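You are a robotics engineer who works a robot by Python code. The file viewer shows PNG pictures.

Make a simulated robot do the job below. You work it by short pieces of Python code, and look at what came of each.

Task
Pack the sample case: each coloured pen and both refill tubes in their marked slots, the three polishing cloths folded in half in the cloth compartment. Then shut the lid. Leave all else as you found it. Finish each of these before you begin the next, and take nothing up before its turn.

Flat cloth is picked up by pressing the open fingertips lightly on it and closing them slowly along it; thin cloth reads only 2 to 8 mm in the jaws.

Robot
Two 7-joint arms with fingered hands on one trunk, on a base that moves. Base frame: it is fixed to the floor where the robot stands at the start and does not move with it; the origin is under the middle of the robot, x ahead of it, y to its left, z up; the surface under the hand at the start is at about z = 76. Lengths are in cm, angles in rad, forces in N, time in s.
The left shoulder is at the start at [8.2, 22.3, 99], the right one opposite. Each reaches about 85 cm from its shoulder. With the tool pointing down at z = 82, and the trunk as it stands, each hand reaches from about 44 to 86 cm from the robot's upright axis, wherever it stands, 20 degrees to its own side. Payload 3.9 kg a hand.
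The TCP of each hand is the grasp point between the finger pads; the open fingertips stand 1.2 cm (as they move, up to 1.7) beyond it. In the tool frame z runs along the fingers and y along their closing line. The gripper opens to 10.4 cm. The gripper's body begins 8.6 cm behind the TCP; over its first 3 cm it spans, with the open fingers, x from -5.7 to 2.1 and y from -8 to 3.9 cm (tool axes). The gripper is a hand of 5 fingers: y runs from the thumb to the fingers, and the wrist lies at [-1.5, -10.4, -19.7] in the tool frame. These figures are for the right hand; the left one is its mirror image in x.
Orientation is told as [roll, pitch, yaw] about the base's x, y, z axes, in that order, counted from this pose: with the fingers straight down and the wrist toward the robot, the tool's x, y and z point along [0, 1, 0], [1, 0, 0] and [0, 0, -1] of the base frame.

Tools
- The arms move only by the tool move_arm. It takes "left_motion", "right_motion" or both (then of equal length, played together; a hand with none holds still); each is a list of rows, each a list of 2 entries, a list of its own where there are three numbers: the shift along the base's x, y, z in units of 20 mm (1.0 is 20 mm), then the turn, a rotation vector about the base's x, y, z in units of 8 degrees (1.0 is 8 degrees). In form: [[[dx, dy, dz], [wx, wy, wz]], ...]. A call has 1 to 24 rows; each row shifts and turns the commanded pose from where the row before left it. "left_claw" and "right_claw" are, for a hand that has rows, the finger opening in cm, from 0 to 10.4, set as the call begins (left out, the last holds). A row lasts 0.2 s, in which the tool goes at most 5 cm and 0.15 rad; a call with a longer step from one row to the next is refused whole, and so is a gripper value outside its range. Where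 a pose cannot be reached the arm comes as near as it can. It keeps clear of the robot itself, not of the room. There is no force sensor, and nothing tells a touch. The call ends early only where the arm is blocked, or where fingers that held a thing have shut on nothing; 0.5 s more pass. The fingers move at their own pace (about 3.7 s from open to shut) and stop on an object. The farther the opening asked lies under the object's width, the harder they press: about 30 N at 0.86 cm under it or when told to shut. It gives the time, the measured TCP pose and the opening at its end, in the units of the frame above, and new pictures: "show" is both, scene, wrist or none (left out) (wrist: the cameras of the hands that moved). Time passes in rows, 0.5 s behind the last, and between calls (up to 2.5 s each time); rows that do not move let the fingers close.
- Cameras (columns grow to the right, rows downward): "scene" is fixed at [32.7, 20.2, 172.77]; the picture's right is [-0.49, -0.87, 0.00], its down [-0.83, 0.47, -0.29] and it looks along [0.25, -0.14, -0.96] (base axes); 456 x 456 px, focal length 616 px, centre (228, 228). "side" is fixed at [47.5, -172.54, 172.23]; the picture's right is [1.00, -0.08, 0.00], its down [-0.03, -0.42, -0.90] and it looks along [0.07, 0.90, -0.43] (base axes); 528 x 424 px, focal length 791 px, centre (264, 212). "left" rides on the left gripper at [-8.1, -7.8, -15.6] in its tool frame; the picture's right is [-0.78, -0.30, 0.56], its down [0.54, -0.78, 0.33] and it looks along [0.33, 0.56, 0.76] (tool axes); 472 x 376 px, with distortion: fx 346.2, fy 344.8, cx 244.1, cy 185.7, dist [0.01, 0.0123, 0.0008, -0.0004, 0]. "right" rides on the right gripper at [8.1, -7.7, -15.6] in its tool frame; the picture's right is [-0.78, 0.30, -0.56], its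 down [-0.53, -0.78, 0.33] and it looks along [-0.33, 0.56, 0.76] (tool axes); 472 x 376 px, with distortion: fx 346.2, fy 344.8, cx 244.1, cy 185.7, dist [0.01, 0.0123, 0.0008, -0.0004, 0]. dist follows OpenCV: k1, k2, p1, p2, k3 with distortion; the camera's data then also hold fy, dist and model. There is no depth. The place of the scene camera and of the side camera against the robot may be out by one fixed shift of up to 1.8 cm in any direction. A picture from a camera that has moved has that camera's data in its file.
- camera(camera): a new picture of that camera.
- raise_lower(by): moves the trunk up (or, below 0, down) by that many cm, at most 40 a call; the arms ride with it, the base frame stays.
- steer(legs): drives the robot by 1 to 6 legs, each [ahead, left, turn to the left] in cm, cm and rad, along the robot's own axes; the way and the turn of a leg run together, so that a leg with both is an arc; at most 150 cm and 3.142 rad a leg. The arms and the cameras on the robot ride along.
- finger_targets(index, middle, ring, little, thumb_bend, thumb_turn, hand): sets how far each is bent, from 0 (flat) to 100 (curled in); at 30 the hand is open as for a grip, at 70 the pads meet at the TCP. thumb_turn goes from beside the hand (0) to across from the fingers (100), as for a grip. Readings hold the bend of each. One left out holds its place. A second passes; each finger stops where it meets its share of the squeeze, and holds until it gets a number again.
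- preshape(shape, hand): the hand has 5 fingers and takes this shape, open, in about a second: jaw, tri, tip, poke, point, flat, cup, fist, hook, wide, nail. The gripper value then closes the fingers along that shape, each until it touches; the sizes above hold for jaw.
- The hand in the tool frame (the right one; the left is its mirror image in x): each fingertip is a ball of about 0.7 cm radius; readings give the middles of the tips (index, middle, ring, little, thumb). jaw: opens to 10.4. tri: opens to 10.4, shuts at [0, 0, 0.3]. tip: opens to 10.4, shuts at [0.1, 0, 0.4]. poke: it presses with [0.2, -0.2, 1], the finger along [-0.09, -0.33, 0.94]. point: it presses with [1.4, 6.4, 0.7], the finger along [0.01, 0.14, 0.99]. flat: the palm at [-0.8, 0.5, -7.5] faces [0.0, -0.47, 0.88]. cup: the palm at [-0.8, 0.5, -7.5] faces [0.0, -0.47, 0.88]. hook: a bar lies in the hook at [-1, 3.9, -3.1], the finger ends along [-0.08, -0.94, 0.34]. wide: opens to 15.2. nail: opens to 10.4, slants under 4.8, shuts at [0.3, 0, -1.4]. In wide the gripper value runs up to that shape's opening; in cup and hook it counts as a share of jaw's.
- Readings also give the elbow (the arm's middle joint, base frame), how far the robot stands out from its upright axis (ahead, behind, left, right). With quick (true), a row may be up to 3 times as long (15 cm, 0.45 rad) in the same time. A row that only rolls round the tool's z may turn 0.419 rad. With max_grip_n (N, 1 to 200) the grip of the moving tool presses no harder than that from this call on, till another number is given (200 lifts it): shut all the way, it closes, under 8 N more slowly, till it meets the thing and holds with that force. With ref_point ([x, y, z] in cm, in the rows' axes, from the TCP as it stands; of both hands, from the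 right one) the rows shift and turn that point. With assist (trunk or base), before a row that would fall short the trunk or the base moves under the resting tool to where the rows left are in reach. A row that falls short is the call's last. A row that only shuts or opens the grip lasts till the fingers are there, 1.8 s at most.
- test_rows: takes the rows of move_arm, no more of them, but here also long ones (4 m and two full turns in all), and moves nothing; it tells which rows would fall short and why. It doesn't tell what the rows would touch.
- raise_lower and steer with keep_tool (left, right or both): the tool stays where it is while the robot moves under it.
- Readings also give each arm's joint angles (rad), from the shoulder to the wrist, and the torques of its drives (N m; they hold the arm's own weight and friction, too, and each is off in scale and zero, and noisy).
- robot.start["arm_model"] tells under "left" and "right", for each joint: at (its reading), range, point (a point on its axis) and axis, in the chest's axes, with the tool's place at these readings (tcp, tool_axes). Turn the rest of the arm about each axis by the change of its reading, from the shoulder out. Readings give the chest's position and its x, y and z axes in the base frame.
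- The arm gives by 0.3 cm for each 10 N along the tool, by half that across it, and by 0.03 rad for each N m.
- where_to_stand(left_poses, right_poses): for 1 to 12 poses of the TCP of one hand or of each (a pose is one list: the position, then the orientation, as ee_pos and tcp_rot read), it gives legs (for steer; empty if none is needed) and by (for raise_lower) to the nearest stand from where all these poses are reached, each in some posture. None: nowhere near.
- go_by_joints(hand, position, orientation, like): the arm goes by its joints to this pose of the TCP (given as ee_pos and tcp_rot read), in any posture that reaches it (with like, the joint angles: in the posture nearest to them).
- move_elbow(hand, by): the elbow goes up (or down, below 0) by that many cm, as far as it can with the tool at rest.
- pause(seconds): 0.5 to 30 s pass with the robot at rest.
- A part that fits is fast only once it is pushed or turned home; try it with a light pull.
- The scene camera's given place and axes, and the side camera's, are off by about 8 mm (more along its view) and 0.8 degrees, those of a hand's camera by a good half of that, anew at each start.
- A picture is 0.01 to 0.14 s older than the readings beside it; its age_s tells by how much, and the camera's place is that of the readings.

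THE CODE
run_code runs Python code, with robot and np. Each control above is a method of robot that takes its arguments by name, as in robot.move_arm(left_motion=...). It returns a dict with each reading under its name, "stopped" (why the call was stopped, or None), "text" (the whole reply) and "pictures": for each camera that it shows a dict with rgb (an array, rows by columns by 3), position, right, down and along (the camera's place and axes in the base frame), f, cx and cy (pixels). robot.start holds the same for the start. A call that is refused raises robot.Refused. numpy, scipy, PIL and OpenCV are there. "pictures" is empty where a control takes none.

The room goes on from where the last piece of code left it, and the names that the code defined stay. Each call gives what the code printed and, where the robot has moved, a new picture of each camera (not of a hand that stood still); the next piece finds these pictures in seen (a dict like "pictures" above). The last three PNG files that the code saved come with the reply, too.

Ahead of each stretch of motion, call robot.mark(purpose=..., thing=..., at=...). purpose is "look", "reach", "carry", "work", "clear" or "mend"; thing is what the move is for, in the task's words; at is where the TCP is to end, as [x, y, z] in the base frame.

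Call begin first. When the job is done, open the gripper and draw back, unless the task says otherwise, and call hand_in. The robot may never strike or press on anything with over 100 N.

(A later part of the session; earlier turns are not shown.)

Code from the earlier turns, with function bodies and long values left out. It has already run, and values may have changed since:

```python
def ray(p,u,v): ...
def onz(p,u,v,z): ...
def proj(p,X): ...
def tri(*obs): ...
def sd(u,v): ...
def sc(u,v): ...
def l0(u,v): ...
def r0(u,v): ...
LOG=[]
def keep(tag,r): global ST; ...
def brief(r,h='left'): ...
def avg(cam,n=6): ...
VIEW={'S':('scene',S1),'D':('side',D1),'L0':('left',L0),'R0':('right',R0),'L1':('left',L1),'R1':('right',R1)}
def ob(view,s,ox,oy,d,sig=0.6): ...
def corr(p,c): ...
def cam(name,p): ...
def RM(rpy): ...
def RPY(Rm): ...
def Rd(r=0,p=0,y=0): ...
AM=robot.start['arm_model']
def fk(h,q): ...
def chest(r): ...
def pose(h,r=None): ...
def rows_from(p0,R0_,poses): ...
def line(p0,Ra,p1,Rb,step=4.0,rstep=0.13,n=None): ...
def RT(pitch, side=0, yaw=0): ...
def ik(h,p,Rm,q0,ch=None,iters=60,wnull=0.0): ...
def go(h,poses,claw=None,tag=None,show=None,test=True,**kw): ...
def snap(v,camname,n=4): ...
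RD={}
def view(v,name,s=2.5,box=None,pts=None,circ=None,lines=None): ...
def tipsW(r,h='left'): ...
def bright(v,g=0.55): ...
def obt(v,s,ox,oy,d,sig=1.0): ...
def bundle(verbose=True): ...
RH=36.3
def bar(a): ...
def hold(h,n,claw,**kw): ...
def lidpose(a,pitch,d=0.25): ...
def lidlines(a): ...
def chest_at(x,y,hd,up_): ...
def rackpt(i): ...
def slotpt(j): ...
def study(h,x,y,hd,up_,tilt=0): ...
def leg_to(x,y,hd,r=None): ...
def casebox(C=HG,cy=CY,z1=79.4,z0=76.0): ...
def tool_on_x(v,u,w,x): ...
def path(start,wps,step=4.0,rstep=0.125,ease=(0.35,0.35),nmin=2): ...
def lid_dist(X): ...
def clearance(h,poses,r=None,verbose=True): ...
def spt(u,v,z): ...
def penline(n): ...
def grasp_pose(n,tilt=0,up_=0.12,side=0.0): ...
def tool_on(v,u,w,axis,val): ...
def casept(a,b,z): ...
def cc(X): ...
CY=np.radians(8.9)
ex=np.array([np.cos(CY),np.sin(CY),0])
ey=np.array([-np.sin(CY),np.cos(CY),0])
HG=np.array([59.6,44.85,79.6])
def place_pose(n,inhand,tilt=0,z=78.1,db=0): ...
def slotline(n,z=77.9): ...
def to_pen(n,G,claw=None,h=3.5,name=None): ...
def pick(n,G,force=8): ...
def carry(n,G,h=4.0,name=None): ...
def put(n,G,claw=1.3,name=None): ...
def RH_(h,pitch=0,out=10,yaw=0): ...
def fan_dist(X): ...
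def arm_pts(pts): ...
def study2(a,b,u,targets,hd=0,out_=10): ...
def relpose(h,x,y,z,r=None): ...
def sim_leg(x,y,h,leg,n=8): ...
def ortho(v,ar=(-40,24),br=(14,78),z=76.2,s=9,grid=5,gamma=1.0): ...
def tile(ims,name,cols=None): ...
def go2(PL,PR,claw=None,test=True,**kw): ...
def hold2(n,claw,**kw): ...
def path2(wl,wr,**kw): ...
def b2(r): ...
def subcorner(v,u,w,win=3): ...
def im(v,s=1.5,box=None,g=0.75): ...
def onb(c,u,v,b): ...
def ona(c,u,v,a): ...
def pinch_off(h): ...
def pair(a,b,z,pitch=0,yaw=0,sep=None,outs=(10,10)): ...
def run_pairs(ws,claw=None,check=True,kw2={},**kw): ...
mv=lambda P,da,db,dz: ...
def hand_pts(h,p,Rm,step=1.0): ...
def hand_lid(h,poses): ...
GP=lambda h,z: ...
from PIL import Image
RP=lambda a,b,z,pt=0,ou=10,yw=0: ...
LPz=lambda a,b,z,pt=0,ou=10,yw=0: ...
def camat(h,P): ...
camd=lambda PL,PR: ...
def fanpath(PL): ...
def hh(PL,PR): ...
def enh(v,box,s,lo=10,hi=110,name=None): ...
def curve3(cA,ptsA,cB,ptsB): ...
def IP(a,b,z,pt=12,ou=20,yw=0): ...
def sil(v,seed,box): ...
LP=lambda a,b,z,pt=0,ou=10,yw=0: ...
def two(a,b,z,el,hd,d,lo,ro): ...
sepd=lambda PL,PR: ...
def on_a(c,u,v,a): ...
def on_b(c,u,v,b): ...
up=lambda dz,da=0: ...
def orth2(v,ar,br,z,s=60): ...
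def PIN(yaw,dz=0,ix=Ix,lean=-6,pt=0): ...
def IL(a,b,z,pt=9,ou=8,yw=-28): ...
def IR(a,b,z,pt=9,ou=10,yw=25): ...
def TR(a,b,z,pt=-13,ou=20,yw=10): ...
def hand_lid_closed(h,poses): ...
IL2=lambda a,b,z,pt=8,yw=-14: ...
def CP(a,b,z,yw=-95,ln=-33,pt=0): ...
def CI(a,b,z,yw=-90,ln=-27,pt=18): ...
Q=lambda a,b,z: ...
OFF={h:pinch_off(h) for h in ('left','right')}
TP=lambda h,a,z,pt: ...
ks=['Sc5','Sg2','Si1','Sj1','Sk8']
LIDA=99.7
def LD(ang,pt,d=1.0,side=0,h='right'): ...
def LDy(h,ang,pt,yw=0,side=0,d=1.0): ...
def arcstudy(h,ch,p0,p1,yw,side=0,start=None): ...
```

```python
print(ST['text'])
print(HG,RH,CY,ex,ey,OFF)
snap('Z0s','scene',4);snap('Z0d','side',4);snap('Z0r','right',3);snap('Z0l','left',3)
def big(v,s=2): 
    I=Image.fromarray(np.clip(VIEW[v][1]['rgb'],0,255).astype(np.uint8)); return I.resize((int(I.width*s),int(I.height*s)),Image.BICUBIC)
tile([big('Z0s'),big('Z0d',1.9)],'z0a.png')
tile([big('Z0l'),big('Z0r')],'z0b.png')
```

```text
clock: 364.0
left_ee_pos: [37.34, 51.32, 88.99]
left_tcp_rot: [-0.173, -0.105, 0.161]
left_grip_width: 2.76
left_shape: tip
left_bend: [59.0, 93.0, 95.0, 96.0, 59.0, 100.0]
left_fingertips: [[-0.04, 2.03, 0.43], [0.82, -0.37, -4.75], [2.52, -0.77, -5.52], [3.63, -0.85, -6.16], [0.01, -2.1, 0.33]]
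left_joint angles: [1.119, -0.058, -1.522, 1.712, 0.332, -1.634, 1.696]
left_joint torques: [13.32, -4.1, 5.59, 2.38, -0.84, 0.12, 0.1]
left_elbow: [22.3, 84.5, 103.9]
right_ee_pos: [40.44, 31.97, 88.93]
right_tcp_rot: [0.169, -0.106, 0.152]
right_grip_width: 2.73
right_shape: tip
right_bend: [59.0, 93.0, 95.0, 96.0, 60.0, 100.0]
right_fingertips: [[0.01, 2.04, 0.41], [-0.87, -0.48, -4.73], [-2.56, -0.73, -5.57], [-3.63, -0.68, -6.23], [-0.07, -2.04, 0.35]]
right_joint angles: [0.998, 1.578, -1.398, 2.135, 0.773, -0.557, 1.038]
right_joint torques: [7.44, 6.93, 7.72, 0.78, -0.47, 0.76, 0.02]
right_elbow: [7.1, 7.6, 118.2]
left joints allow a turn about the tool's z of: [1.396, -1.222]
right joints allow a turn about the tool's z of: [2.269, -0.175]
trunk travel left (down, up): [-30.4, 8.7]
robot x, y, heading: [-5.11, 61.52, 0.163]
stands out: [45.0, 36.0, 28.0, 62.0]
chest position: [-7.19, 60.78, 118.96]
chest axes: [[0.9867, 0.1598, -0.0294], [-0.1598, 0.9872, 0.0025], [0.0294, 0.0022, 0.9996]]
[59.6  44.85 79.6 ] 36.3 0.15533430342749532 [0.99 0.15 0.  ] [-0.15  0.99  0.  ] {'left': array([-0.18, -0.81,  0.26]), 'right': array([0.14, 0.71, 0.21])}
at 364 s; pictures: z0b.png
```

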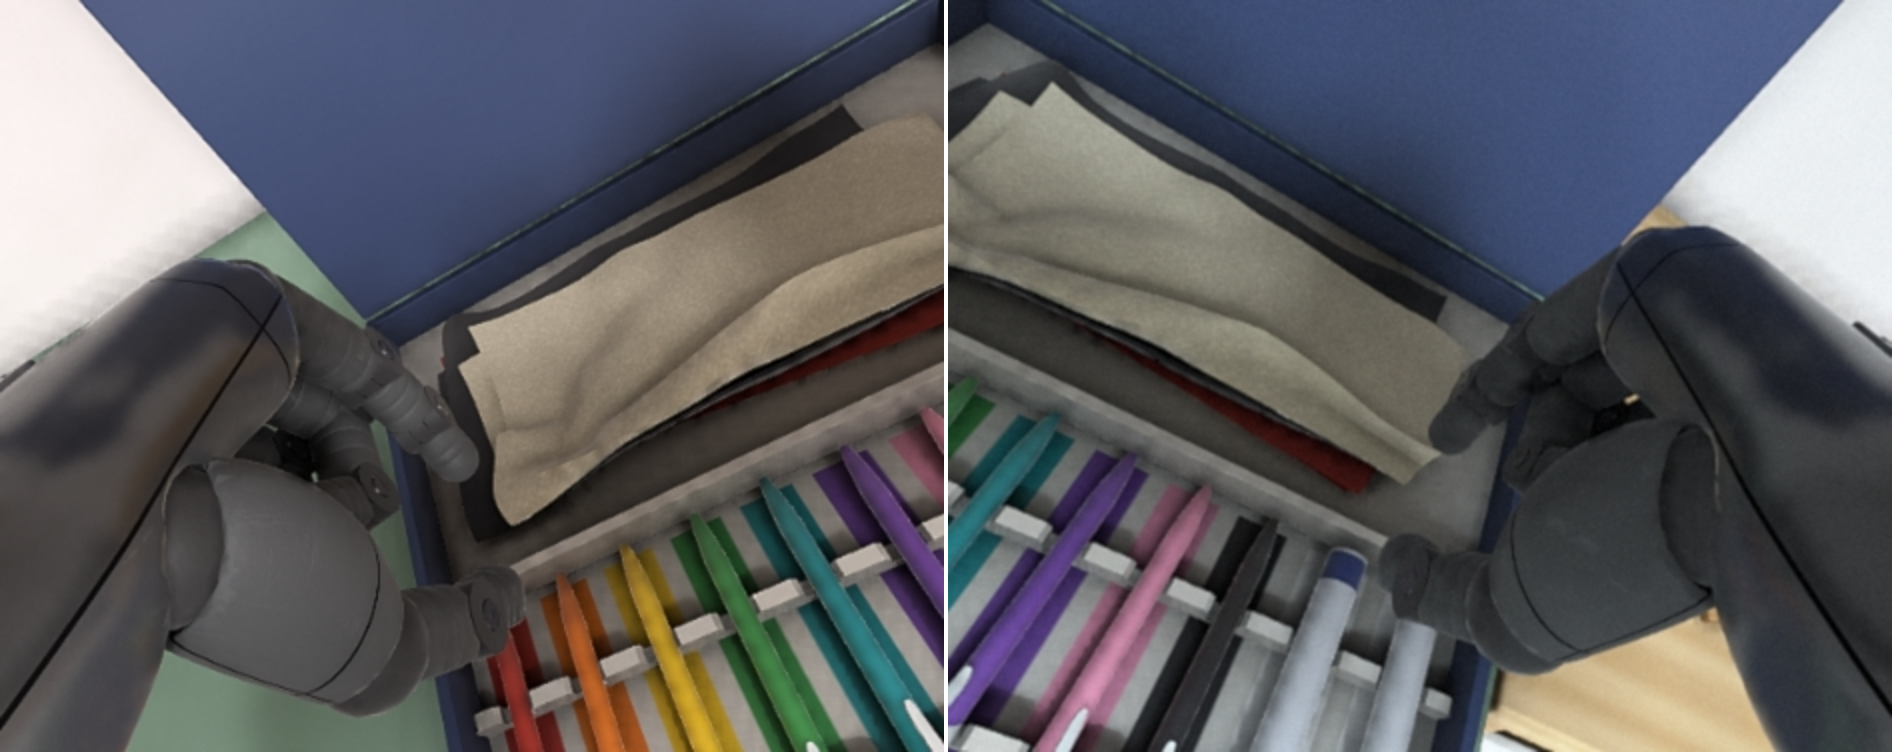

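```python
tile([big('Z0s',1.9),big('Z0d',1.9)],'z0a.png')
for (a,b) in [(-75,14),(-76.5,12),(-75,10),(-76,8),(-74,6),(-75,18),(-72,24)]:
    x,y,_=casept(a,b,0)
    for pt0,pt1 in [(-30,-40),(-35,-35),(-25,-45)]:
        print((a,b),pt0,pt1,arcstudy('right',chest_at(x,y,CY,18),pt0,pt1,0,0,start=(pose('right')[0]+np.array([x+5.11,y-61.52,0]),pose('right')[1])))
```

```text
(-75, 14) -30 -40 0.0/m0.55(j4)[-40, -11, 120] 0.0/m0.89(j6)[-44, -24, 117] 0.0/m0.46(j4)[-48, -29, 114] 0.0/m0.13(j4)[-52, -32, 110] 0.0/m0.12(j4)[-56, -32, 104] 0.0/m0.45(j4)[-58, -30, 99]
(-75, 14) -35 -35 0.0/m0.62(j2)[-41, -13, 119] 0.0/m0.90(j6)[-44, -24, 116] 0.0/m0.46(j4)[-48, -29, 114] 0.0/m0.13(j4)[-52, -32, 109] 0.0/m0.11(j4)[-56, -32, 104] 0.0/m0.41(j4)[-58, -30, 99]
(-75, 14) -25 -45 0.0/m0.32(j4)[-40, -8, 122] 0.0/m0.87(j6)[-44, -23, 118] 0.0/m0.47(j4)[-48, -29, 115] 0.0/m0.13(j4)[-52, -32, 110] 0.0/m0.14(j4)[-56, -32, 104] 0.0/m0.49(j6)[-58, -29, 98]
(-76.5, 12) -30 -40 0.1/m0.09(j4)[-42, -6, 123] 0.0/m0.89(j2)[-45, -24, 118] 0.0/m0.54(j4)[-48, -29, 115] 0.0/m0.20(j4)[-51, -32, 110] 0.0/m0.18(j4)[-55, -32, 104] 0.0/m0.49(j4)[-58, -30, 99]
(-76.5, 12) -35 -35 0.0/m0.44(j4)[-42, -11, 120] 0.0/m0.90(j2)[-45, -24, 117] 0.0/m0.53(j4)[-48, -29, 114] 0.0/m0.20(j4)[-51, -32, 109] 0.0/m0.17(j4)[-55, -32, 104] 0.0/m0.45(j4)[-58, -30, 99]
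(-76.5, 12) -25 -45 3.0/m0.33(j4)[-42, -10, 124] 0.0/m0.37(j3)[-47, -21, 133] 0.0/m0.34(j3)[-50, -26, 133] 0.0/m0.20(j4)[-48, -27, 129] 0.0/m0.08(j3)[-44, -23, 119] 0.0/m0.03(j3)[-46, -21, 107]
(-75, 10) -30 -40 0.0/m0.46(j2)[-40, -12, 121] 0.0/m0.84(j6)[-43, -25, 118] 0.0/m0.50(j4)[-46, -30, 114] 0.0/m0.17(j4)[-48, -32, 109] 0.0/m0.17(j4)[-52, -32, 103] 0.0/m0.42(j6)[-55, -30, 98]
(-75, 10) -35 -35 0.0/m0.53(j2)[-40, -14, 119] 0.0/m0.86(j6)[-43, -25, 117] 0.0/m0.49(j4)[-46, -30, 114] 0.0/m0.18(j4)[-49, -32, 109] 0.0/m0.16(j4)[-52, -32, 103] 0.0/m0.44(j4)[-55, -31, 98]
(-75, 10) -25 -45 0.1/m0.09(j4)[-41, -7, 123] 13.6/m0.03(j4)[-42, -4, 127] 26.5/m0.03(j4)[-43, -1, 126] 37.4/m0.03(j2)[-43, 2, 121] 44.0/m0.03(j2)[-44, 2, 112] 25.1/m0.03(j3)[-63, 1, 90]
(-76, 8) -30 -40 0.3/m0.03(j4)[-42, -7, 123] 13.2/m0.03(j4)[-43, -5, 126] 25.3/m0.03(j4)[-45, -1, 126] 35.6/m0.03(j2)[-44, 0, 122] 41.8/m0.03(j2)[-45, 0, 113] 25.5/m0.03(j5)[-62, -2, 90]
(-76, 8) -35 -35 0.0/m0.41(j2)[-41, -12, 120] 0.0/m0.82(j2)[-43, -25, 117] 0.0/m0.55(j4)[-46, -30, 114] 0.0/m0.23(j4)[-48, -32, 109] 0.0/m0.21(j4)[-51, -32, 103] 0.0/m0.43(j6)[-54, -31, 98]
(-76, 8) -25 -45 2.7/m0.03(j4)[-42, -7, 122] 12.3/m0.03(j4)[-43, -5, 126] 25.0/m0.03(j4)[-44, -1, 125] 35.9/m0.03(j2)[-44, 0, 121] 42.8/m0.03(j2)[-45, 0, 113] 23.9/m0.03(j3)[-64, -1, 90]
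(-74, 6) -30 -40 0.0/m0.41(j2)[-39, -14, 121] 0.0/m0.78(j6)[-41, -26, 118] 0.0/m0.49(j6)[-43, -31, 115] 0.0/m0.20(j4)[-45, -32, 109] 0.0/m0.19(j6)[-47, -31, 103] 0.0/m0.28(j6)[-51, -30, 98]
(-74, 6) -35 -35 0.0/m0.47(j2)[-39, -16, 119] 0.0/m0.79(j6)[-41, -27, 117] 0.0/m0.48(j6)[-43, -31, 114] 0.0/m0.20(j4)[-45, -32, 109] 0.0/m0.19(j4)[-48, -32, 103] 0.0/m0.32(j6)[-51, -30, 98]
(-74, 6) -25 -45 0.0/m0.19(j4)[-40, -10, 123] 0.0/m0.77(j6)[-41, -26, 119] 0.0/m0.49(j6)[-43, -31, 115] 0.0/m0.20(j4)[-44, -32, 110] 0.0/m0.17(j6)[-47, -31, 103] 0.0/m0.23(j6)[-50, -29, 97]
(-75, 18) -30 -40 0.0/m0.58(j4)[-41, -10, 120] 0.0/m0.94(j6)[-46, -22, 117] 0.0/m0.45(j4)[-51, -28, 114] 0.0/m0.11(j4)[-56, -31, 110] 0.0/m0.10(j4)[-60, -31, 105] 0.0/m0.43(j4)[-62, -29, 100]
(-75, 18) -35 -35 0.0/m0.70(j2)[-41, -12, 119] 0.0/m0.96(j4)[-46, -23, 116] 0.0/m0.44(j4)[-51, -28, 114] 0.0/m0.11(j4)[-56, -31, 110] 0.0/m0.09(j4)[-60, -31, 106] 0.0/m0.39(j4)[-62, -29, 101]
(-75, 18) -25 -45 0.0/m0.38(j4)[-40, -7, 122] 0.0/m0.92(j6)[-45, -22, 118] 0.0/m0.45(j4)[-51, -28, 115] 0.0/m0.11(j4)[-56, -31, 111] 0.0/m0.12(j4)[-60, -31, 105] 0.0/m0.48(j4)[-61, -28, 100]
(-72, 24) -30 -40 0.0/m0.87(j2)[-40, -11, 118] 0.0/m0.85(j4)[-47, -21, 116] 0.0/m0.34(j4)[-54, -26, 114] 0.5/m0.03(j4)[-60, -29, 115] 0.0/m0.03(j3)[-55, -27, 117] 0.0/m0.05(j3)[-51, -23, 109]
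(-72, 24) -35 -35 0.0/m0.91(j2)[-40, -12, 117] 0.0/m0.82(j4)[-47, -21, 115] 0.0/m0.33(j4)[-54, -26, 114] 0.4/m0.03(j4)[-60, -29, 114] 0.2/m0.03(j3)[-55, -27, 118] 0.0/m0.05(j3)[-51, -23, 110]
(-72, 24) -25 -45 0.0/m0.76(j4)[-39, -10, 120] 0.0/m0.89(j4)[-46, -21, 117] 0.0/m0.35(j4)[-54, -26, 115] 0.5/m0.03(j4)[-60, -29, 115] 0.0/m0.03(j3)[-55, -27, 116] 0.0/m0.06(j3)[-51, -22, 107]
at 364 s; pictures: none, as the robot has not moved
```

View /z0a.png

```text
The path /z0a.png does not exist. Please provide a valid path.
```

```python
import os; print(os.getcwd())
view('Z0s','z0s.png',2,lines=lidlines(LIDA),pts=[bar(LIDA)])
view('Z0d','z0d.png',2.5,lines=lidlines(LIDA),pts=[bar(LIDA)])
```

```text
/workdir/runs/start0
at 364 s; pictures: z0s.png, z0d.png
```

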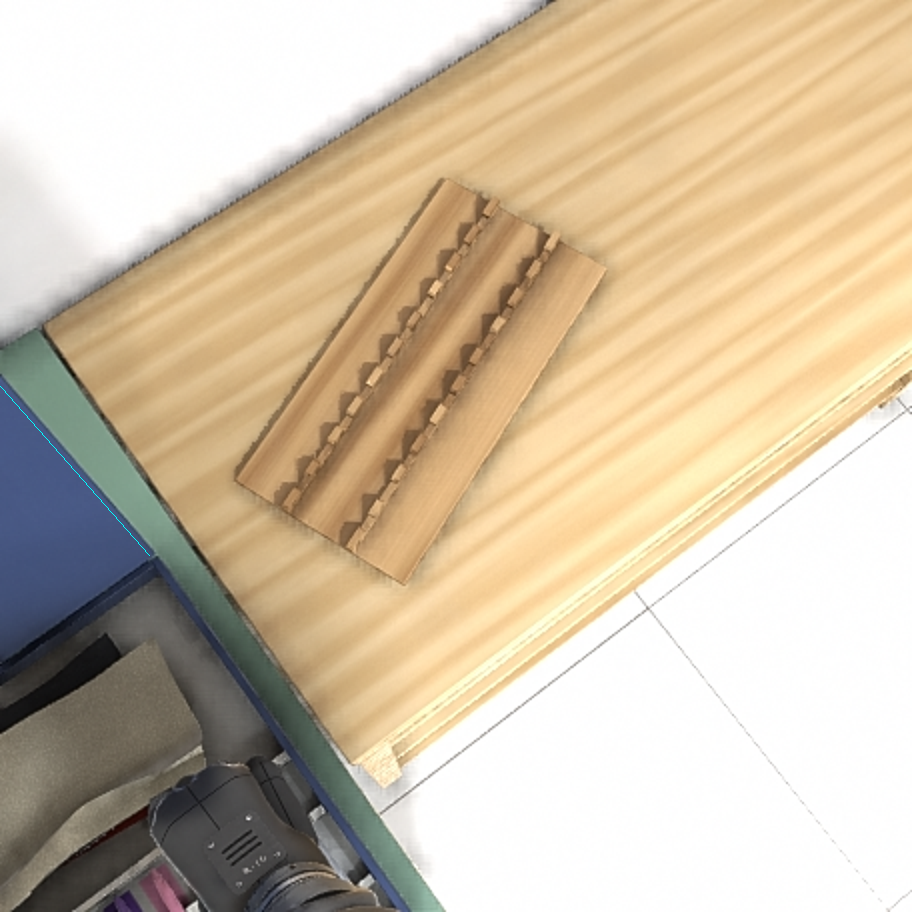

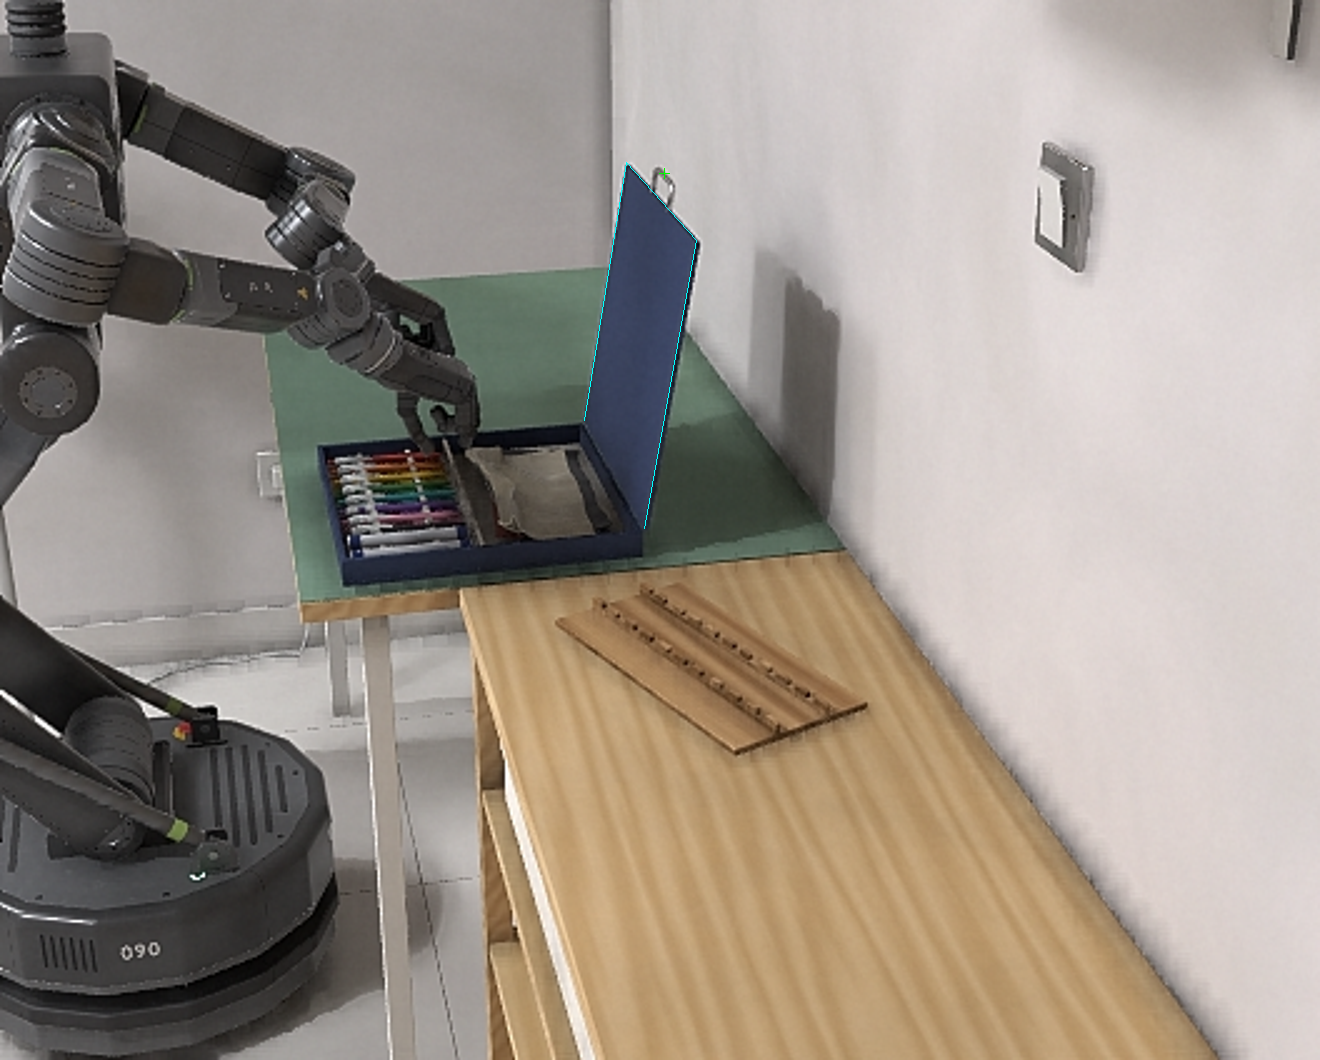

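```python
seenb=[]
for tag,k,p,r in LOG:
    b=tuple(np.round(r['robot x, y, heading'],1))
    if not seenb or seenb[-1]!=b: seenb.append(b); print(tag,r['clock'],b,cc(np.array([b[0],b[1],0])).round(1))
print(list(VIEW.keys())[:40])
for v in list(RD.keys())[:30]:
    r=RD[v]
    if r['clock']<45: print(v,r['clock'],VIEW[v][0],cc(np.array(r['left_ee_pos'])).round(2),np.degrees(r['left_tcp_rot']).round(1),r['left_grip_width'],r['left_shape'])
```

```text
start 0.0 (np.float64(0.1), np.float64(-0.4), np.float64(-0.0)) [-65.8 -35.5   0. ]
steer1 2.4 (np.float64(-21.1), np.float64(20.7), np.float64(0.2)) [-83.5 -11.4   0. ]
steer2 28.6 (np.float64(11.5), np.float64(-7.6), np.float64(-0.1)) [-55.6 -44.4   0. ]
steer3 186.1 (np.float64(-5.1), np.float64(61.5), np.float64(0.2)) [-61.3  26.5   0. ]
['S', 'D', 'L0', 'R0', 'L1', 'R1', 'R2', 'D2', 'L2', 'tmp', 'L3', 'L4', 'S4', 'D4', 'L5', 'D5', 'R5', 'D6', 'S6', 'L6', 'S7', 'D7', 'L7', 'D8', 'L8', 'L9', 'S9', 'L10', 'L11', 'S11', 'L12', 'L13', 'pre_red', 'g_red', 'h_red', 'p_red', 'r_red', 'pre_orange', 'g_orange', 'h_orange']
R2 5.5 right [-25.58   8.59  90.48] [0.  0.3 8.9] 10.36 jaw
D2 5.5 side [-25.58   8.59  90.48] [0.  0.3 8.9] 10.36 jaw
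L2 9.1 left [-39.37   0.74  87.61] [ -0.2 -25.1   8.5] 4.06 tri
L0 0.0 left [ -5.78 -24.58  90.64] [0.  0.2 0. ] 10.36 jaw
R0 0.0 right [ -5.78 -24.58  90.64] [0.  0.2 0. ] 10.36 jaw
L1 2.4 left [-25.58   8.63  90.7 ] [0.  0.1 8.9] 10.36 jaw
R1 2.4 right [-25.58   8.63  90.7 ] [0.  0.1 8.9] 10.36 jaw
L3 10.6 left [-38.86  -0.07  81.48] [  0.3 -47.9   7.7] 2.24 tri
L4 13.5 left [-36.62  -0.08  79.51] [  0.  -48.    8.4] 0.0 tri
S4 13.5 scene [-36.62  -0.08  79.51] [  0.  -48.    8.4] 0.0 tri
D4 13.5 side [-36.62  -0.08  79.51] [  0.  -48.    8.4] 0.0 tri
L5 17.1 left [-22.66  -0.28 107.54] [  0.  -37.4   8.4] 0.0 tri
D5 17.1 side [-22.66  -0.28 107.54] [  0.  -37.4   8.4] 0.0 tri
R5 17.1 right [-22.66  -0.28 107.54] [  0.  -37.4   8.4] 0.0 tri
D6 28.6 side [-10.54  -0.18 114.83] [  0.  -29.1   8.1] 0.0 tri
S6 28.6 scene [-10.54  -0.18 114.83] [  0.  -29.1   8.1] 0.0 tri
L6 28.6 left [-10.54  -0.18 114.83] [  0.  -29.1   8.1] 0.0 tri
S7 30.9 scene [  5.53  -0.3  114.48] [  0.  -21.5   8.2] 0.0 tri
D7 30.9 side [  5.53  -0.3  114.48] [  0.  -21.5   8.2] 0.0 tri
L7 30.9 left [  5.53  -0.3  114.48] [  0.  -21.5   8.2] 0.0 tri
D8 33.0 side [  6.17  -0.65 114.4 ] [  0.1 -21.6   8. ] 2.45 tri
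L8 33.0 left [  6.17  -0.65 114.4 ] [  0.1 -21.6   8. ] 2.45 tri
L9 38.6 left [ -1.22 -39.21  82.27] [  0.   -0.3 -59.4] 1.5 tri
S9 38.6 scene [ -1.22 -39.21  82.27] [  0.   -0.3 -59.4] 1.5 tri
L10 41.2 left [ -1.3  -39.07  78.31] [ -0.3   0.1 -58.9] 0.49 tri
at 364 s; pictures: none, as the robot has not moved
```

```python
tile([big('L3',1.3),big('L4',1.3),big('L5',1.3),big('L7',1.3),big('L8',1.3),big('L6',1.3)],'z1.png',cols=3)
for (a,b) in [(-75,14),(-75,12),(-74,10),(-73.5,8),(-73,12),(-74,14)]:
    x,y,_=casept(a,b,0)
    for pt0,pt1 in [(-27,-45),(-30,-45),(-24,-45)]:
        print((a,b),pt0,pt1,arcstudy('right',chest_at(x,y,CY,18),pt0,pt1,0,0,start=(pose('right')[0]+np.array([x+5.11,y-61.52,0]),pose('right')[1])))
print(RD['L7']['left_fingertips'],RD['L8']['left_fingertips'],RD['L3']['left_fingertips'],RD['L2']['left_fingertips'])
```

```text
(-75, 14) -27 -45 0.0/m0.43(j4)[-40, -10, 121] 0.0/m0.88(j6)[-44, -24, 118] 0.0/m0.46(j4)[-48, -29, 114] 0.0/m0.13(j4)[-52, -32, 110] 0.0/m0.14(j4)[-56, -32, 103] 0.0/m0.50(j4)[-58, -29, 98]
(-75, 14) -30 -45 0.0/m0.55(j4)[-40, -11, 120] 0.0/m0.89(j6)[-44, -24, 117] 0.0/m0.45(j4)[-48, -29, 114] 0.0/m0.13(j4)[-52, -32, 109] 0.0/m0.15(j4)[-56, -32, 103] 0.0/m0.50(j4)[-59, -29, 98]
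(-75, 14) -24 -45 0.0/m0.23(j4)[-40, -7, 123] 0.0/m0.87(j6)[-44, -23, 118] 0.0/m0.48(j4)[-48, -29, 115] 0.0/m0.13(j4)[-52, -32, 110] 0.0/m0.14(j4)[-56, -32, 104] 0.0/m0.49(j6)[-58, -29, 98]
(-75, 12) -27 -45 0.0/m0.39(j4)[-40, -10, 121] 0.0/m0.86(j6)[-43, -24, 118] 0.0/m0.48(j4)[-47, -30, 115] 0.0/m0.15(j4)[-50, -32, 110] 0.0/m0.16(j4)[-54, -32, 103] 0.0/m0.44(j6)[-57, -30, 98]
(-75, 12) -30 -45 0.0/m0.51(j4)[-40, -12, 120] 0.0/m0.87(j6)[-44, -25, 117] 0.0/m0.47(j4)[-47, -30, 114] 0.0/m0.14(j4)[-50, -32, 109] 0.0/m0.16(j4)[-54, -32, 103] 0.0/m0.45(j6)[-57, -30, 98]
(-75, 12) -24 -45 0.1/m0.09(j4)[-41, -6, 124] 13.8/m0.03(j4)[-42, -4, 127] 26.9/m0.03(j4)[-42, -1, 127] 37.8/m0.03(j2)[-43, 4, 121] 44.3/m0.03(j2)[-44, 4, 111] 26.1/m0.03(j3)[-63, 3, 90]
(-74, 10) -27 -45 0.0/m0.48(j2)[-39, -13, 121] 0.0/m0.81(j6)[-42, -25, 118] 0.0/m0.46(j4)[-45, -30, 115] 0.0/m0.14(j4)[-48, -32, 109] 0.0/m0.16(j4)[-51, -32, 103] 0.0/m0.35(j6)[-54, -30, 97]
(-74, 10) -30 -45 0.0/m0.52(j2)[-39, -14, 120] 0.0/m0.82(j6)[-42, -26, 117] 0.0/m0.45(j4)[-45, -31, 114] 0.0/m0.14(j4)[-48, -32, 109] 0.0/m0.16(j4)[-51, -32, 102] 0.0/m0.36(j6)[-54, -30, 97]
(-74, 10) -24 -45 0.0/m0.37(j4)[-39, -11, 122] 0.0/m0.80(j6)[-42, -25, 118] 0.0/m0.47(j4)[-45, -30, 115] 0.0/m0.14(j4)[-47, -32, 110] 0.0/m0.16(j4)[-51, -32, 103] 0.0/m0.34(j6)[-54, -29, 98]
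(-73.5, 8) -27 -45 0.0/m0.46(j2)[-39, -14, 121] 0.0/m0.77(j6)[-41, -26, 118] 0.0/m0.46(j4)[-44, -31, 115] 0.0/m0.15(j4)[-46, -32, 109] 0.0/m0.18(j4)[-49, -31, 102] 0.0/m0.28(j6)[-52, -29, 97]
(-73.5, 8) -30 -45 0.0/m0.50(j2)[-39, -15, 120] 0.0/m0.79(j6)[-41, -26, 117] 0.0/m0.45(j4)[-44, -31, 114] 0.0/m0.15(j4)[-46, -32, 109] 0.0/m0.18(j4)[-49, -31, 102] 0.0/m0.29(j6)[-52, -29, 97]
(-73.5, 8) -24 -45 0.0/m0.39(j4)[-39, -12, 122] 0.0/m0.76(j6)[-41, -26, 118] 0.0/m0.48(j4)[-43, -31, 115] 0.0/m0.15(j4)[-45, -32, 110] 0.0/m0.17(j4)[-48, -31, 103] 0.0/m0.27(j6)[-51, -29, 97]
(-73, 12) -27 -45 0.0/m0.59(j2)[-38, -14, 120] 0.0/m0.80(j6)[-42, -25, 117] 0.0/m0.40(j4)[-45, -30, 114] 0.0/m0.08(j4)[-48, -32, 109] 0.0/m0.12(j4)[-52, -32, 103] 0.0/m0.39(j6)[-55, -30, 98]
(-73, 12) -30 -45 0.0/m0.62(j2)[-38, -15, 119] 0.0/m0.82(j6)[-42, -26, 117] 0.0/m0.39(j4)[-46, -30, 114] 0.0/m0.08(j4)[-49, -32, 109] 0.0/m0.12(j4)[-53, -32, 102] 0.0/m0.40(j6)[-55, -30, 97]
(-73, 12) -24 -45 0.0/m0.54(j2)[-38, -13, 121] 0.0/m0.79(j6)[-42, -25, 118] 0.0/m0.42(j4)[-45, -30, 115] 0.0/m0.08(j4)[-48, -32, 110] 0.0/m0.11(j4)[-52, -32, 103] 0.0/m0.38(j6)[-55, -29, 98]
(-74, 14) -27 -45 0.0/m0.58(j2)[-39, -12, 121] 0.0/m0.85(j6)[-43, -24, 117] 0.0/m0.42(j4)[-48, -30, 114] 0.0/m0.09(j4)[-51, -32, 109] 0.0/m0.12(j4)[-55, -32, 103] 0.0/m0.48(j6)[-58, -29, 98]
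(-74, 14) -30 -45 0.0/m0.62(j2)[-39, -13, 120] 0.0/m0.87(j6)[-44, -24, 117] 0.0/m0.41(j4)[-48, -30, 114] 0.0/m0.09(j4)[-51, -32, 109] 0.0/m0.12(j4)[-56, -32, 103] 0.0/m0.48(j4)[-58, -29, 98]
(-74, 14) -24 -45 0.0/m0.47(j4)[-39, -10, 122] 0.0/m0.84(j6)[-43, -24, 118] 0.0/m0.44(j4)[-47, -30, 115] 0.0/m0.10(j4)[-51, -32, 110] 0.0/m0.12(j4)[-55, -32, 104] 0.0/m0.47(j6)[-57, -29, 98]
[[-0.91, 0.3, 0.31], [1.01, 0.11, 0.24], [2.51, -0.57, -6.6], [3.7, -0.5, -7.0], [0.07, -0.52, 0.2]] [[-0.81, 1.9, 0.38], [1.02, 1.93, 0.39], [2.49, -0.63, -5.48], [3.65, -0.84, -6.25], [0.0, -2.02, 0.3]] [[-0.82, 1.8, 0.42], [0.97, 1.81, 0.44], [2.48, -0.76, -5.62], [3.81, -0.76, -6.18], [0.01, -1.66, 0.2]] [[-0.85, 2.74, 0.42], [0.92, 2.71, 0.29], [2.49, -0.7, -5.45], [3.61, -0.78, -6.16], [0.0, -2.59, 0.35]]
at 364 s; pictures: z1.png
```

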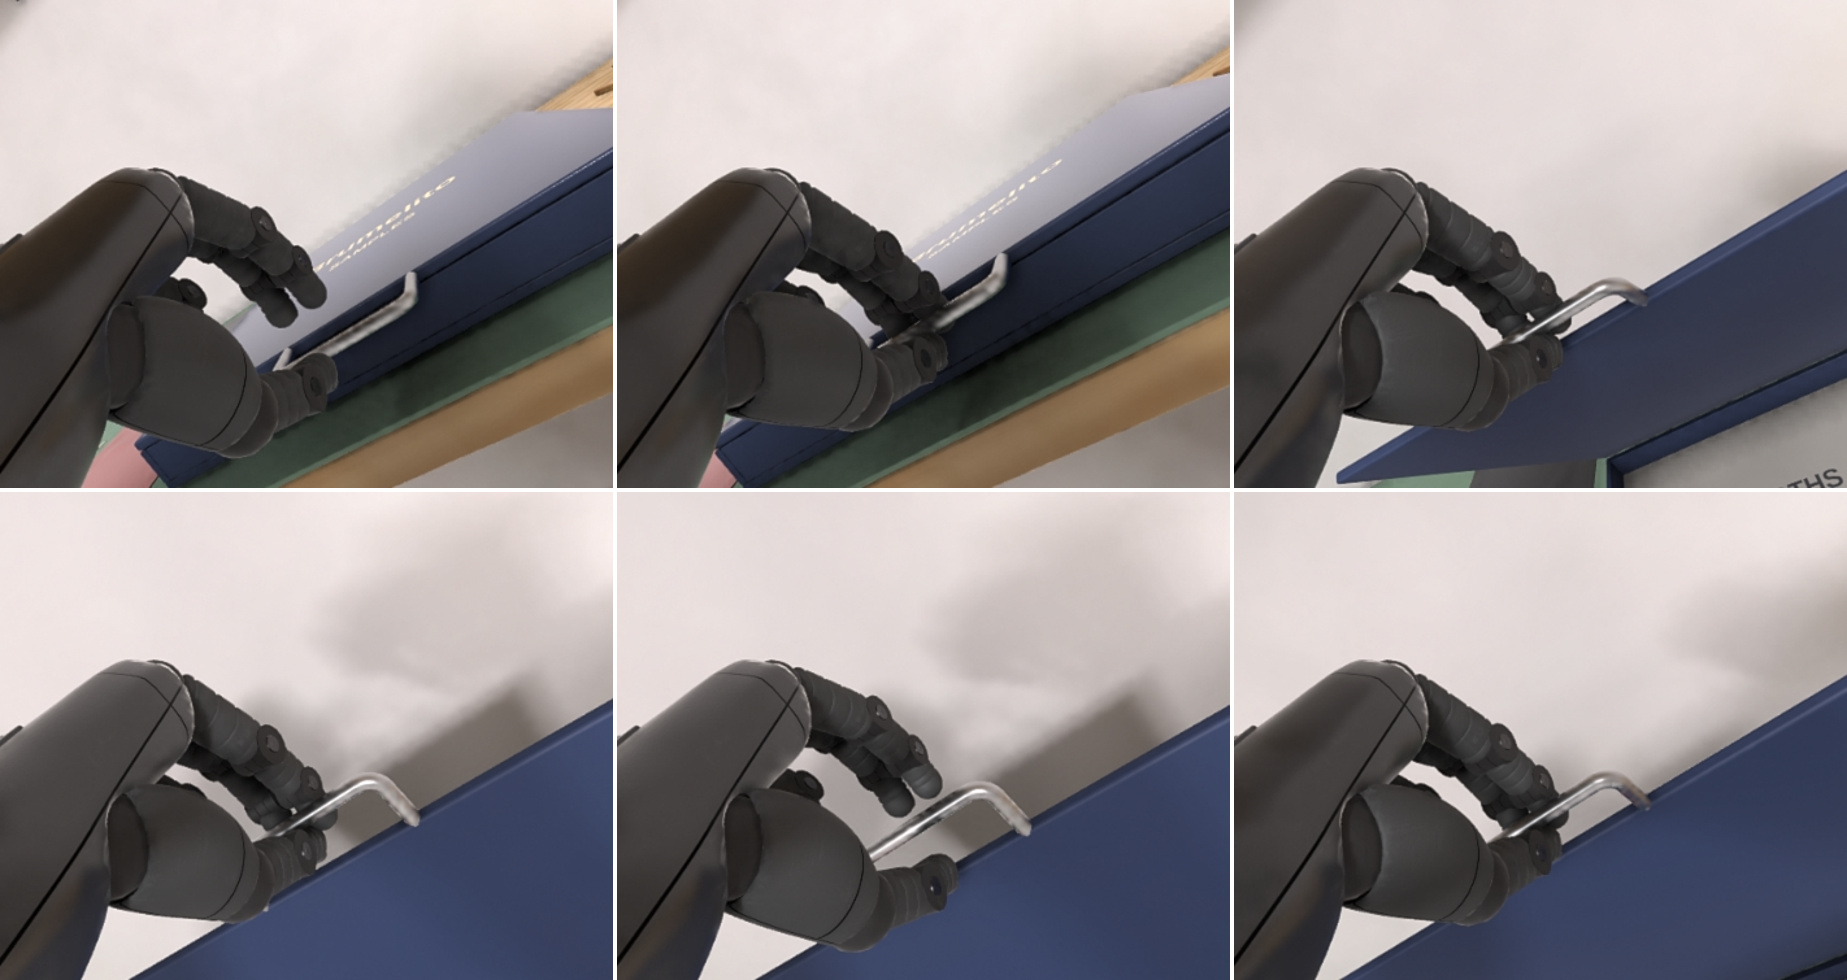

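```python
x,y,_=casept(-74.5,11,0)
leg=leg_to(x,y,CY); print(leg)
robot.mark(purpose='reach',thing='lid of the sample case',at=[float(v) for v in pose('right')[0]+np.array([x+5.11,y-61.52,0])])
r=keep('steer4',robot.steer(legs=[leg]))
print(r['stopped'],r['clock'],r['robot x, y, heading'],cc(np.array(list(r['robot x, y, heading'][:2])+[0])))
for h in ('left','right'): print(h,cc(pose(h)[0]),np.degrees(r[h+'_tcp_rot']))
```

```text
[-13.207409631784516, -15.430129429756954, -0.007665696572504682]
None 366.3 [-15.66, 44.02, 0.144] [-74.48  10.82   0.  ]
left [-34.24  -6.3   89.01] [-9.91 -6.02  8.48]
right [-34.36 -25.94  88.93] [ 9.68 -6.13  8.02]
at 366 s; pictures: scene, right, left, side
```

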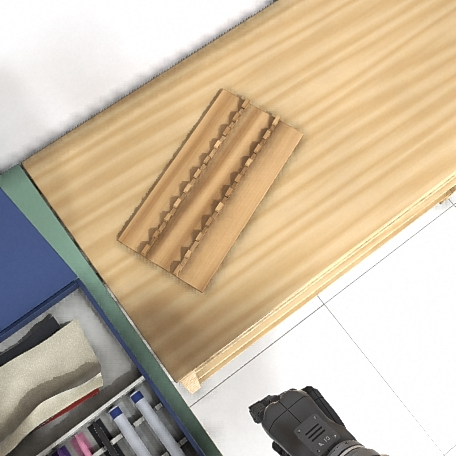

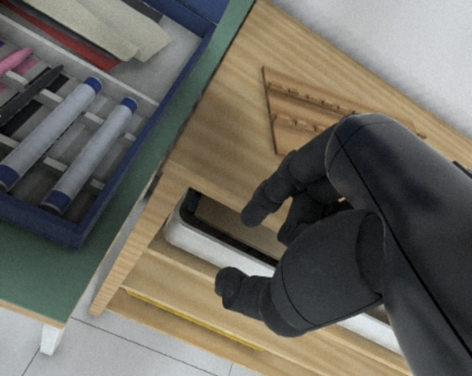

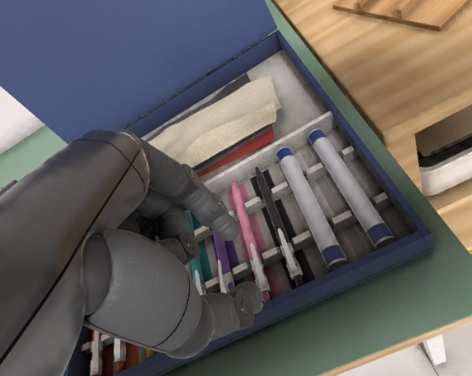

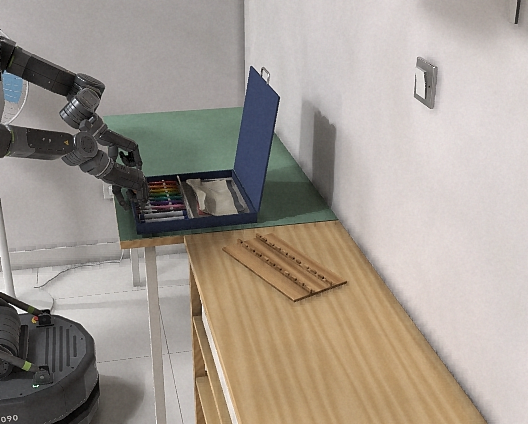

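```python
snap('Z1l','left',4);snap('Z1r','right',4)
view('Z1l','z1l.png',2.5,lines=casebox(HG,CY)+lidlines(LIDA))
view('Z1r','z1r.png',2.5,lines=casebox(HG,CY)+lidlines(LIDA))
P0,P1=-27,-45
LD=lambda ang,d=1.1,db=0.3:(lambda Rm:(bar(ang)+(db-0.3)*ey+d*Rm[:,2],Rm))(RH_('right',P0+(P1-P0)*(1-ang/LIDA),0,0))
T=LD(LIDA); PRE=(T[0]-3.2*T[1][:,2]+np.array([0,0,0.6]),T[1])
wr=[(casept(-24,-17,106),RH_('right',-18,6,0)),(casept(-7,-4,119.5),RH_('right',-25,1.5,0)),PRE]
wl=[LPz(-38,12,90,-10,10),LPz(-42,32,89,-15,10)]
PL,PR=path2(wl,wr,step=4.5)
print(len(PL),[cc(p).round(1).tolist() for p,_ in PR])
print('hh',hh(PL,PR)); print('lid',hand_lid('right',PR)); print('fan',fanpath(PL))
print(robot.test_rows(left_motion=rows_from(*pose('left'),PL),right_motion=rows_from(*pose('right'),PR))['text'])
full=[PR[i] for i in range(2,len(PR)-1,3)]+[PR[-1],T]+[LD(an) for an in np.linspace(LIDA,0,14)[1:]]
print(len(full),robot.test_rows(right_motion=rows_from(*pose('right'),full))['text'])
```

```text
15 [[-33.5, -25.1, 90.9], [-31.9, -23.7, 94.1], [-30.0, -22.0, 97.7], [-27.8, -20.2, 101.1], [-25.4, -18.2, 104.3], [-22.9, -16.1, 107.2], [-20.5, -14.0, 110.2], [-17.9, -11.7, 113.1], [-15.2, -9.5, 115.7], [-12.2, -7.1, 117.9], [-8.7, -4.9, 119.3], [-4.7, -3.0, 119.5], [-0.5, -1.5, 119.2], [3.1, -0.5, 118.5], [5.3, 0.0, 117.8]]
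hh [3.9, 5.2, 7.7, 10.8, 14.1, 17.5, 21.1, 24.9, 28.7, 32.6, 36.3, 39.5, 42.9, 45.3, 46.8]
lid [32.2 31.  29.4 27.7 25.9 23.9 22.  20.1 17.9 15.7 13.2 10.1  7.4  5.4  3.6]
fan [26.9, 26.9, 26.4, 25.0, 23.2, 20.9, 18.2, 15.0, 11.5, 9.6, 16.0, 15.3, 9.1, 4.5, 1.9]
left hand would fall short: row 11, 12, 13, 14, 15 (row 11: joint 4 at its end (1 is at the shoulder); short by 2.4 cm and 0.017 rad; the last pose is in reach with the trunk moved by 5.0 cm; with assist the robot looks for a place from which the rows are in reach)
left fingertips at the last pose, as now bent (base frame): [[15.2, 70.2, 89.1], [11.4, 71.3, 93.2], [10.7, 73.0, 93.6], [10.2, 74.2, 94.0], [11.3, 69.6, 88.1]]
right fingertips at the last pose, as now bent (base frame): [[66.7, 46.0, 118.4], [62.5, 44.4, 121.8], [62.1, 42.7, 122.4], [61.8, 41.6, 123.0], [63.1, 45.4, 116.6]]
19 right hand would fall short: row 14, 15, 16, 17, 18, 19 (row 14: the arm would meet the other arm; short by 4.8 cm and 0.017 rad; another posture of the arm reaches the last pose; with assist the robot looks for a place from which the rows are in reach)
right fingertips at the last pose, as now bent (base frame): [[26.2, 39.6, 80.1], [21.1, 37.9, 82.0], [20.6, 36.2, 82.3], [20.2, 35.0, 82.8], [23.3, 39.1, 77.2]]
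at 366 s; pictures: scene, side, z1l.png, z1r.png
```

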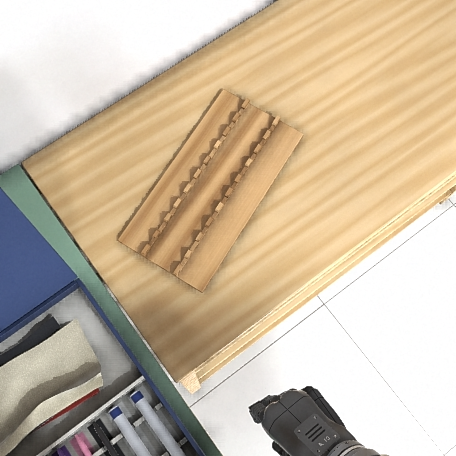

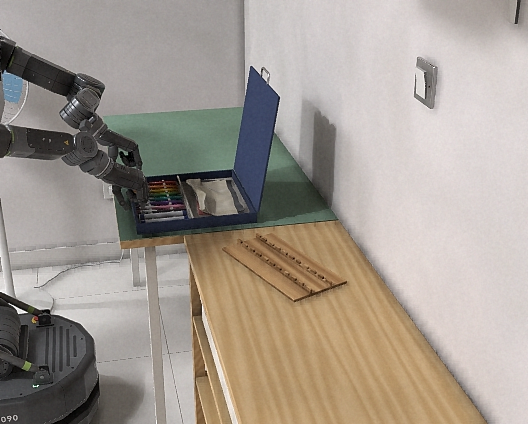

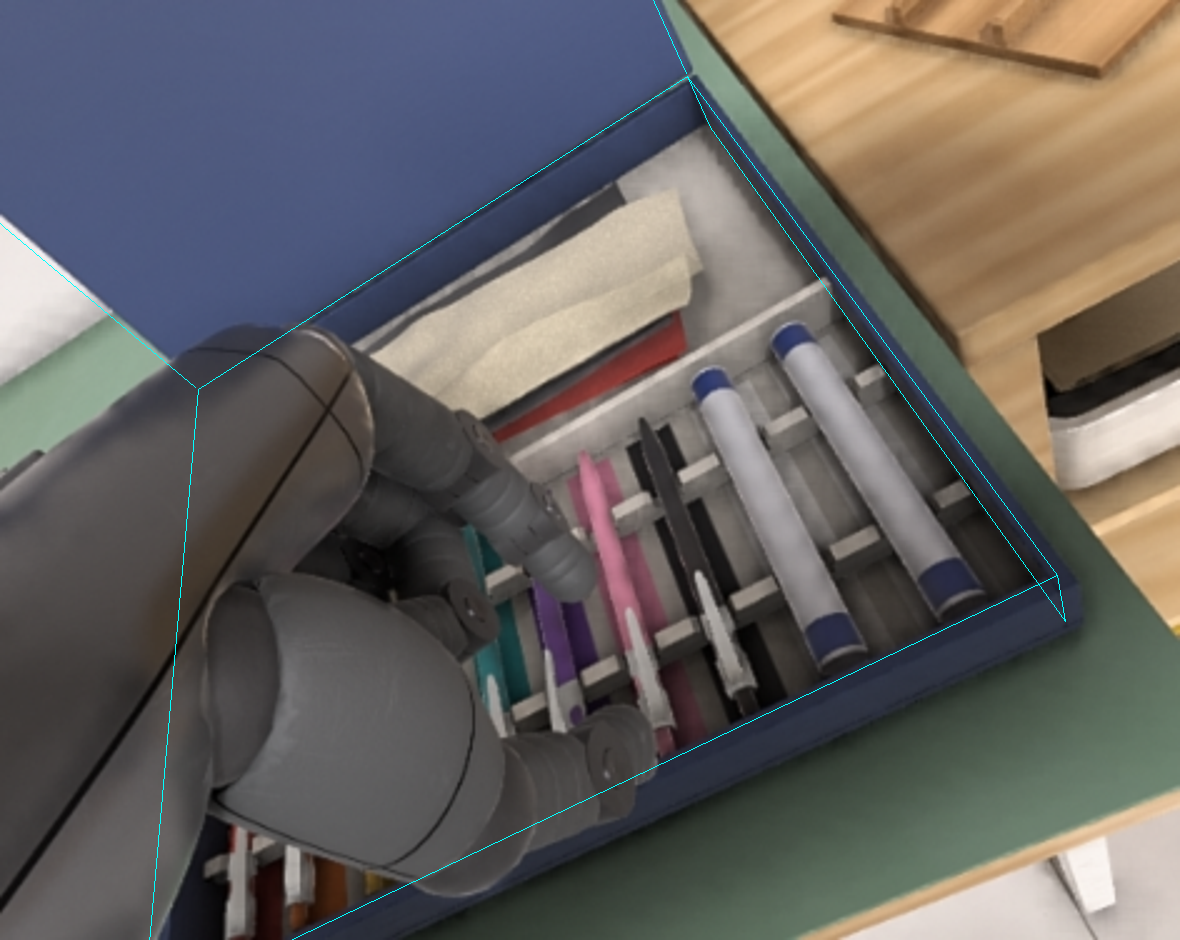

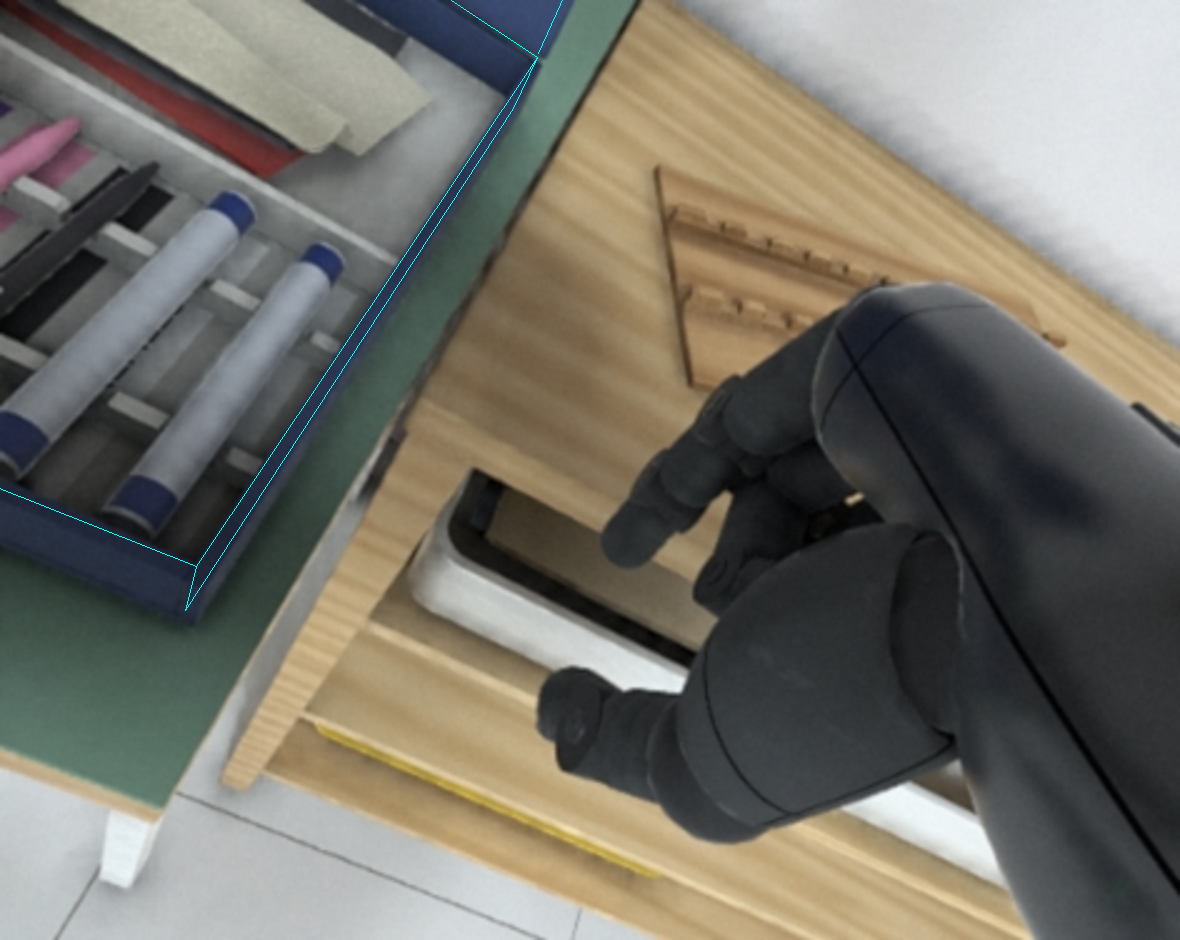

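```python
for tgt in [(-32,29,88,-8,8),(-30,29,87,-8,5),(-28,29,87,-10,5),(-26,30,88,-12,8),(-33,30,85,-8,5)]:
    wl=[LPz(-33,10,89.5,-7,9),LPz(*tgt)]
    PL,PR=path2(wl,wr,step=4.5)
    t=robot.test_rows(left_motion=rows_from(*pose('left'),PL),right_motion=rows_from(*pose('right'),PR))['text']
    X,rad=hand_pts('left',*PL[-1])
    print(tgt,len(PL),'fan',fanpath(PL)[-3:],'min b',min(cc(x)[1]-r_ for x,r_ in zip(X,rad)).round(1),t.split('\n')[0][:150])
    print('   hh arc',hh([PL[-1]]*8,[LD(an) for an in np.linspace(LIDA,0,8)]))
```

```text
(-32, 29, 88, -8, 8) 15 fan [4.3, 2.8, 1.9] min b 20.3 every row is in reach
   hh arc [36.8, 30.7, 23.4, 16.5, 11.3, 10.3, 14.1, 20.6]
(-30, 29, 87, -8, 5) 15 fan [5.6, 4.4, 3.6] min b 19.5 every row is in reach
   hh arc [35.8, 29.8, 22.8, 16.2, 11.3, 10.3, 13.9, 20.0]
(-28, 29, 87, -10, 5) 15 fan [5.9, 4.9, 4.2] min b 19.5 every row is in reach
   hh arc [35.0, 29.1, 22.3, 16.1, 11.7, 11.1, 14.6, 20.5]
(-26, 30, 88, -12, 8) 15 fan [5.0, 4.0, 3.4] min b 21.3 every row is in reach
   hh arc [34.7, 28.4, 22.0, 16.5, 13.1, 13.4, 17.1, 22.9]
(-33, 30, 85, -8, 5) 15 fan [3.7, 2.3, 1.5] min b 20.5 every row is in reach
   hh arc [39.3, 33.4, 26.2, 19.2, 13.3, 10.5, 12.4, 18.0]
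at 366 s; pictures: scene, side
```

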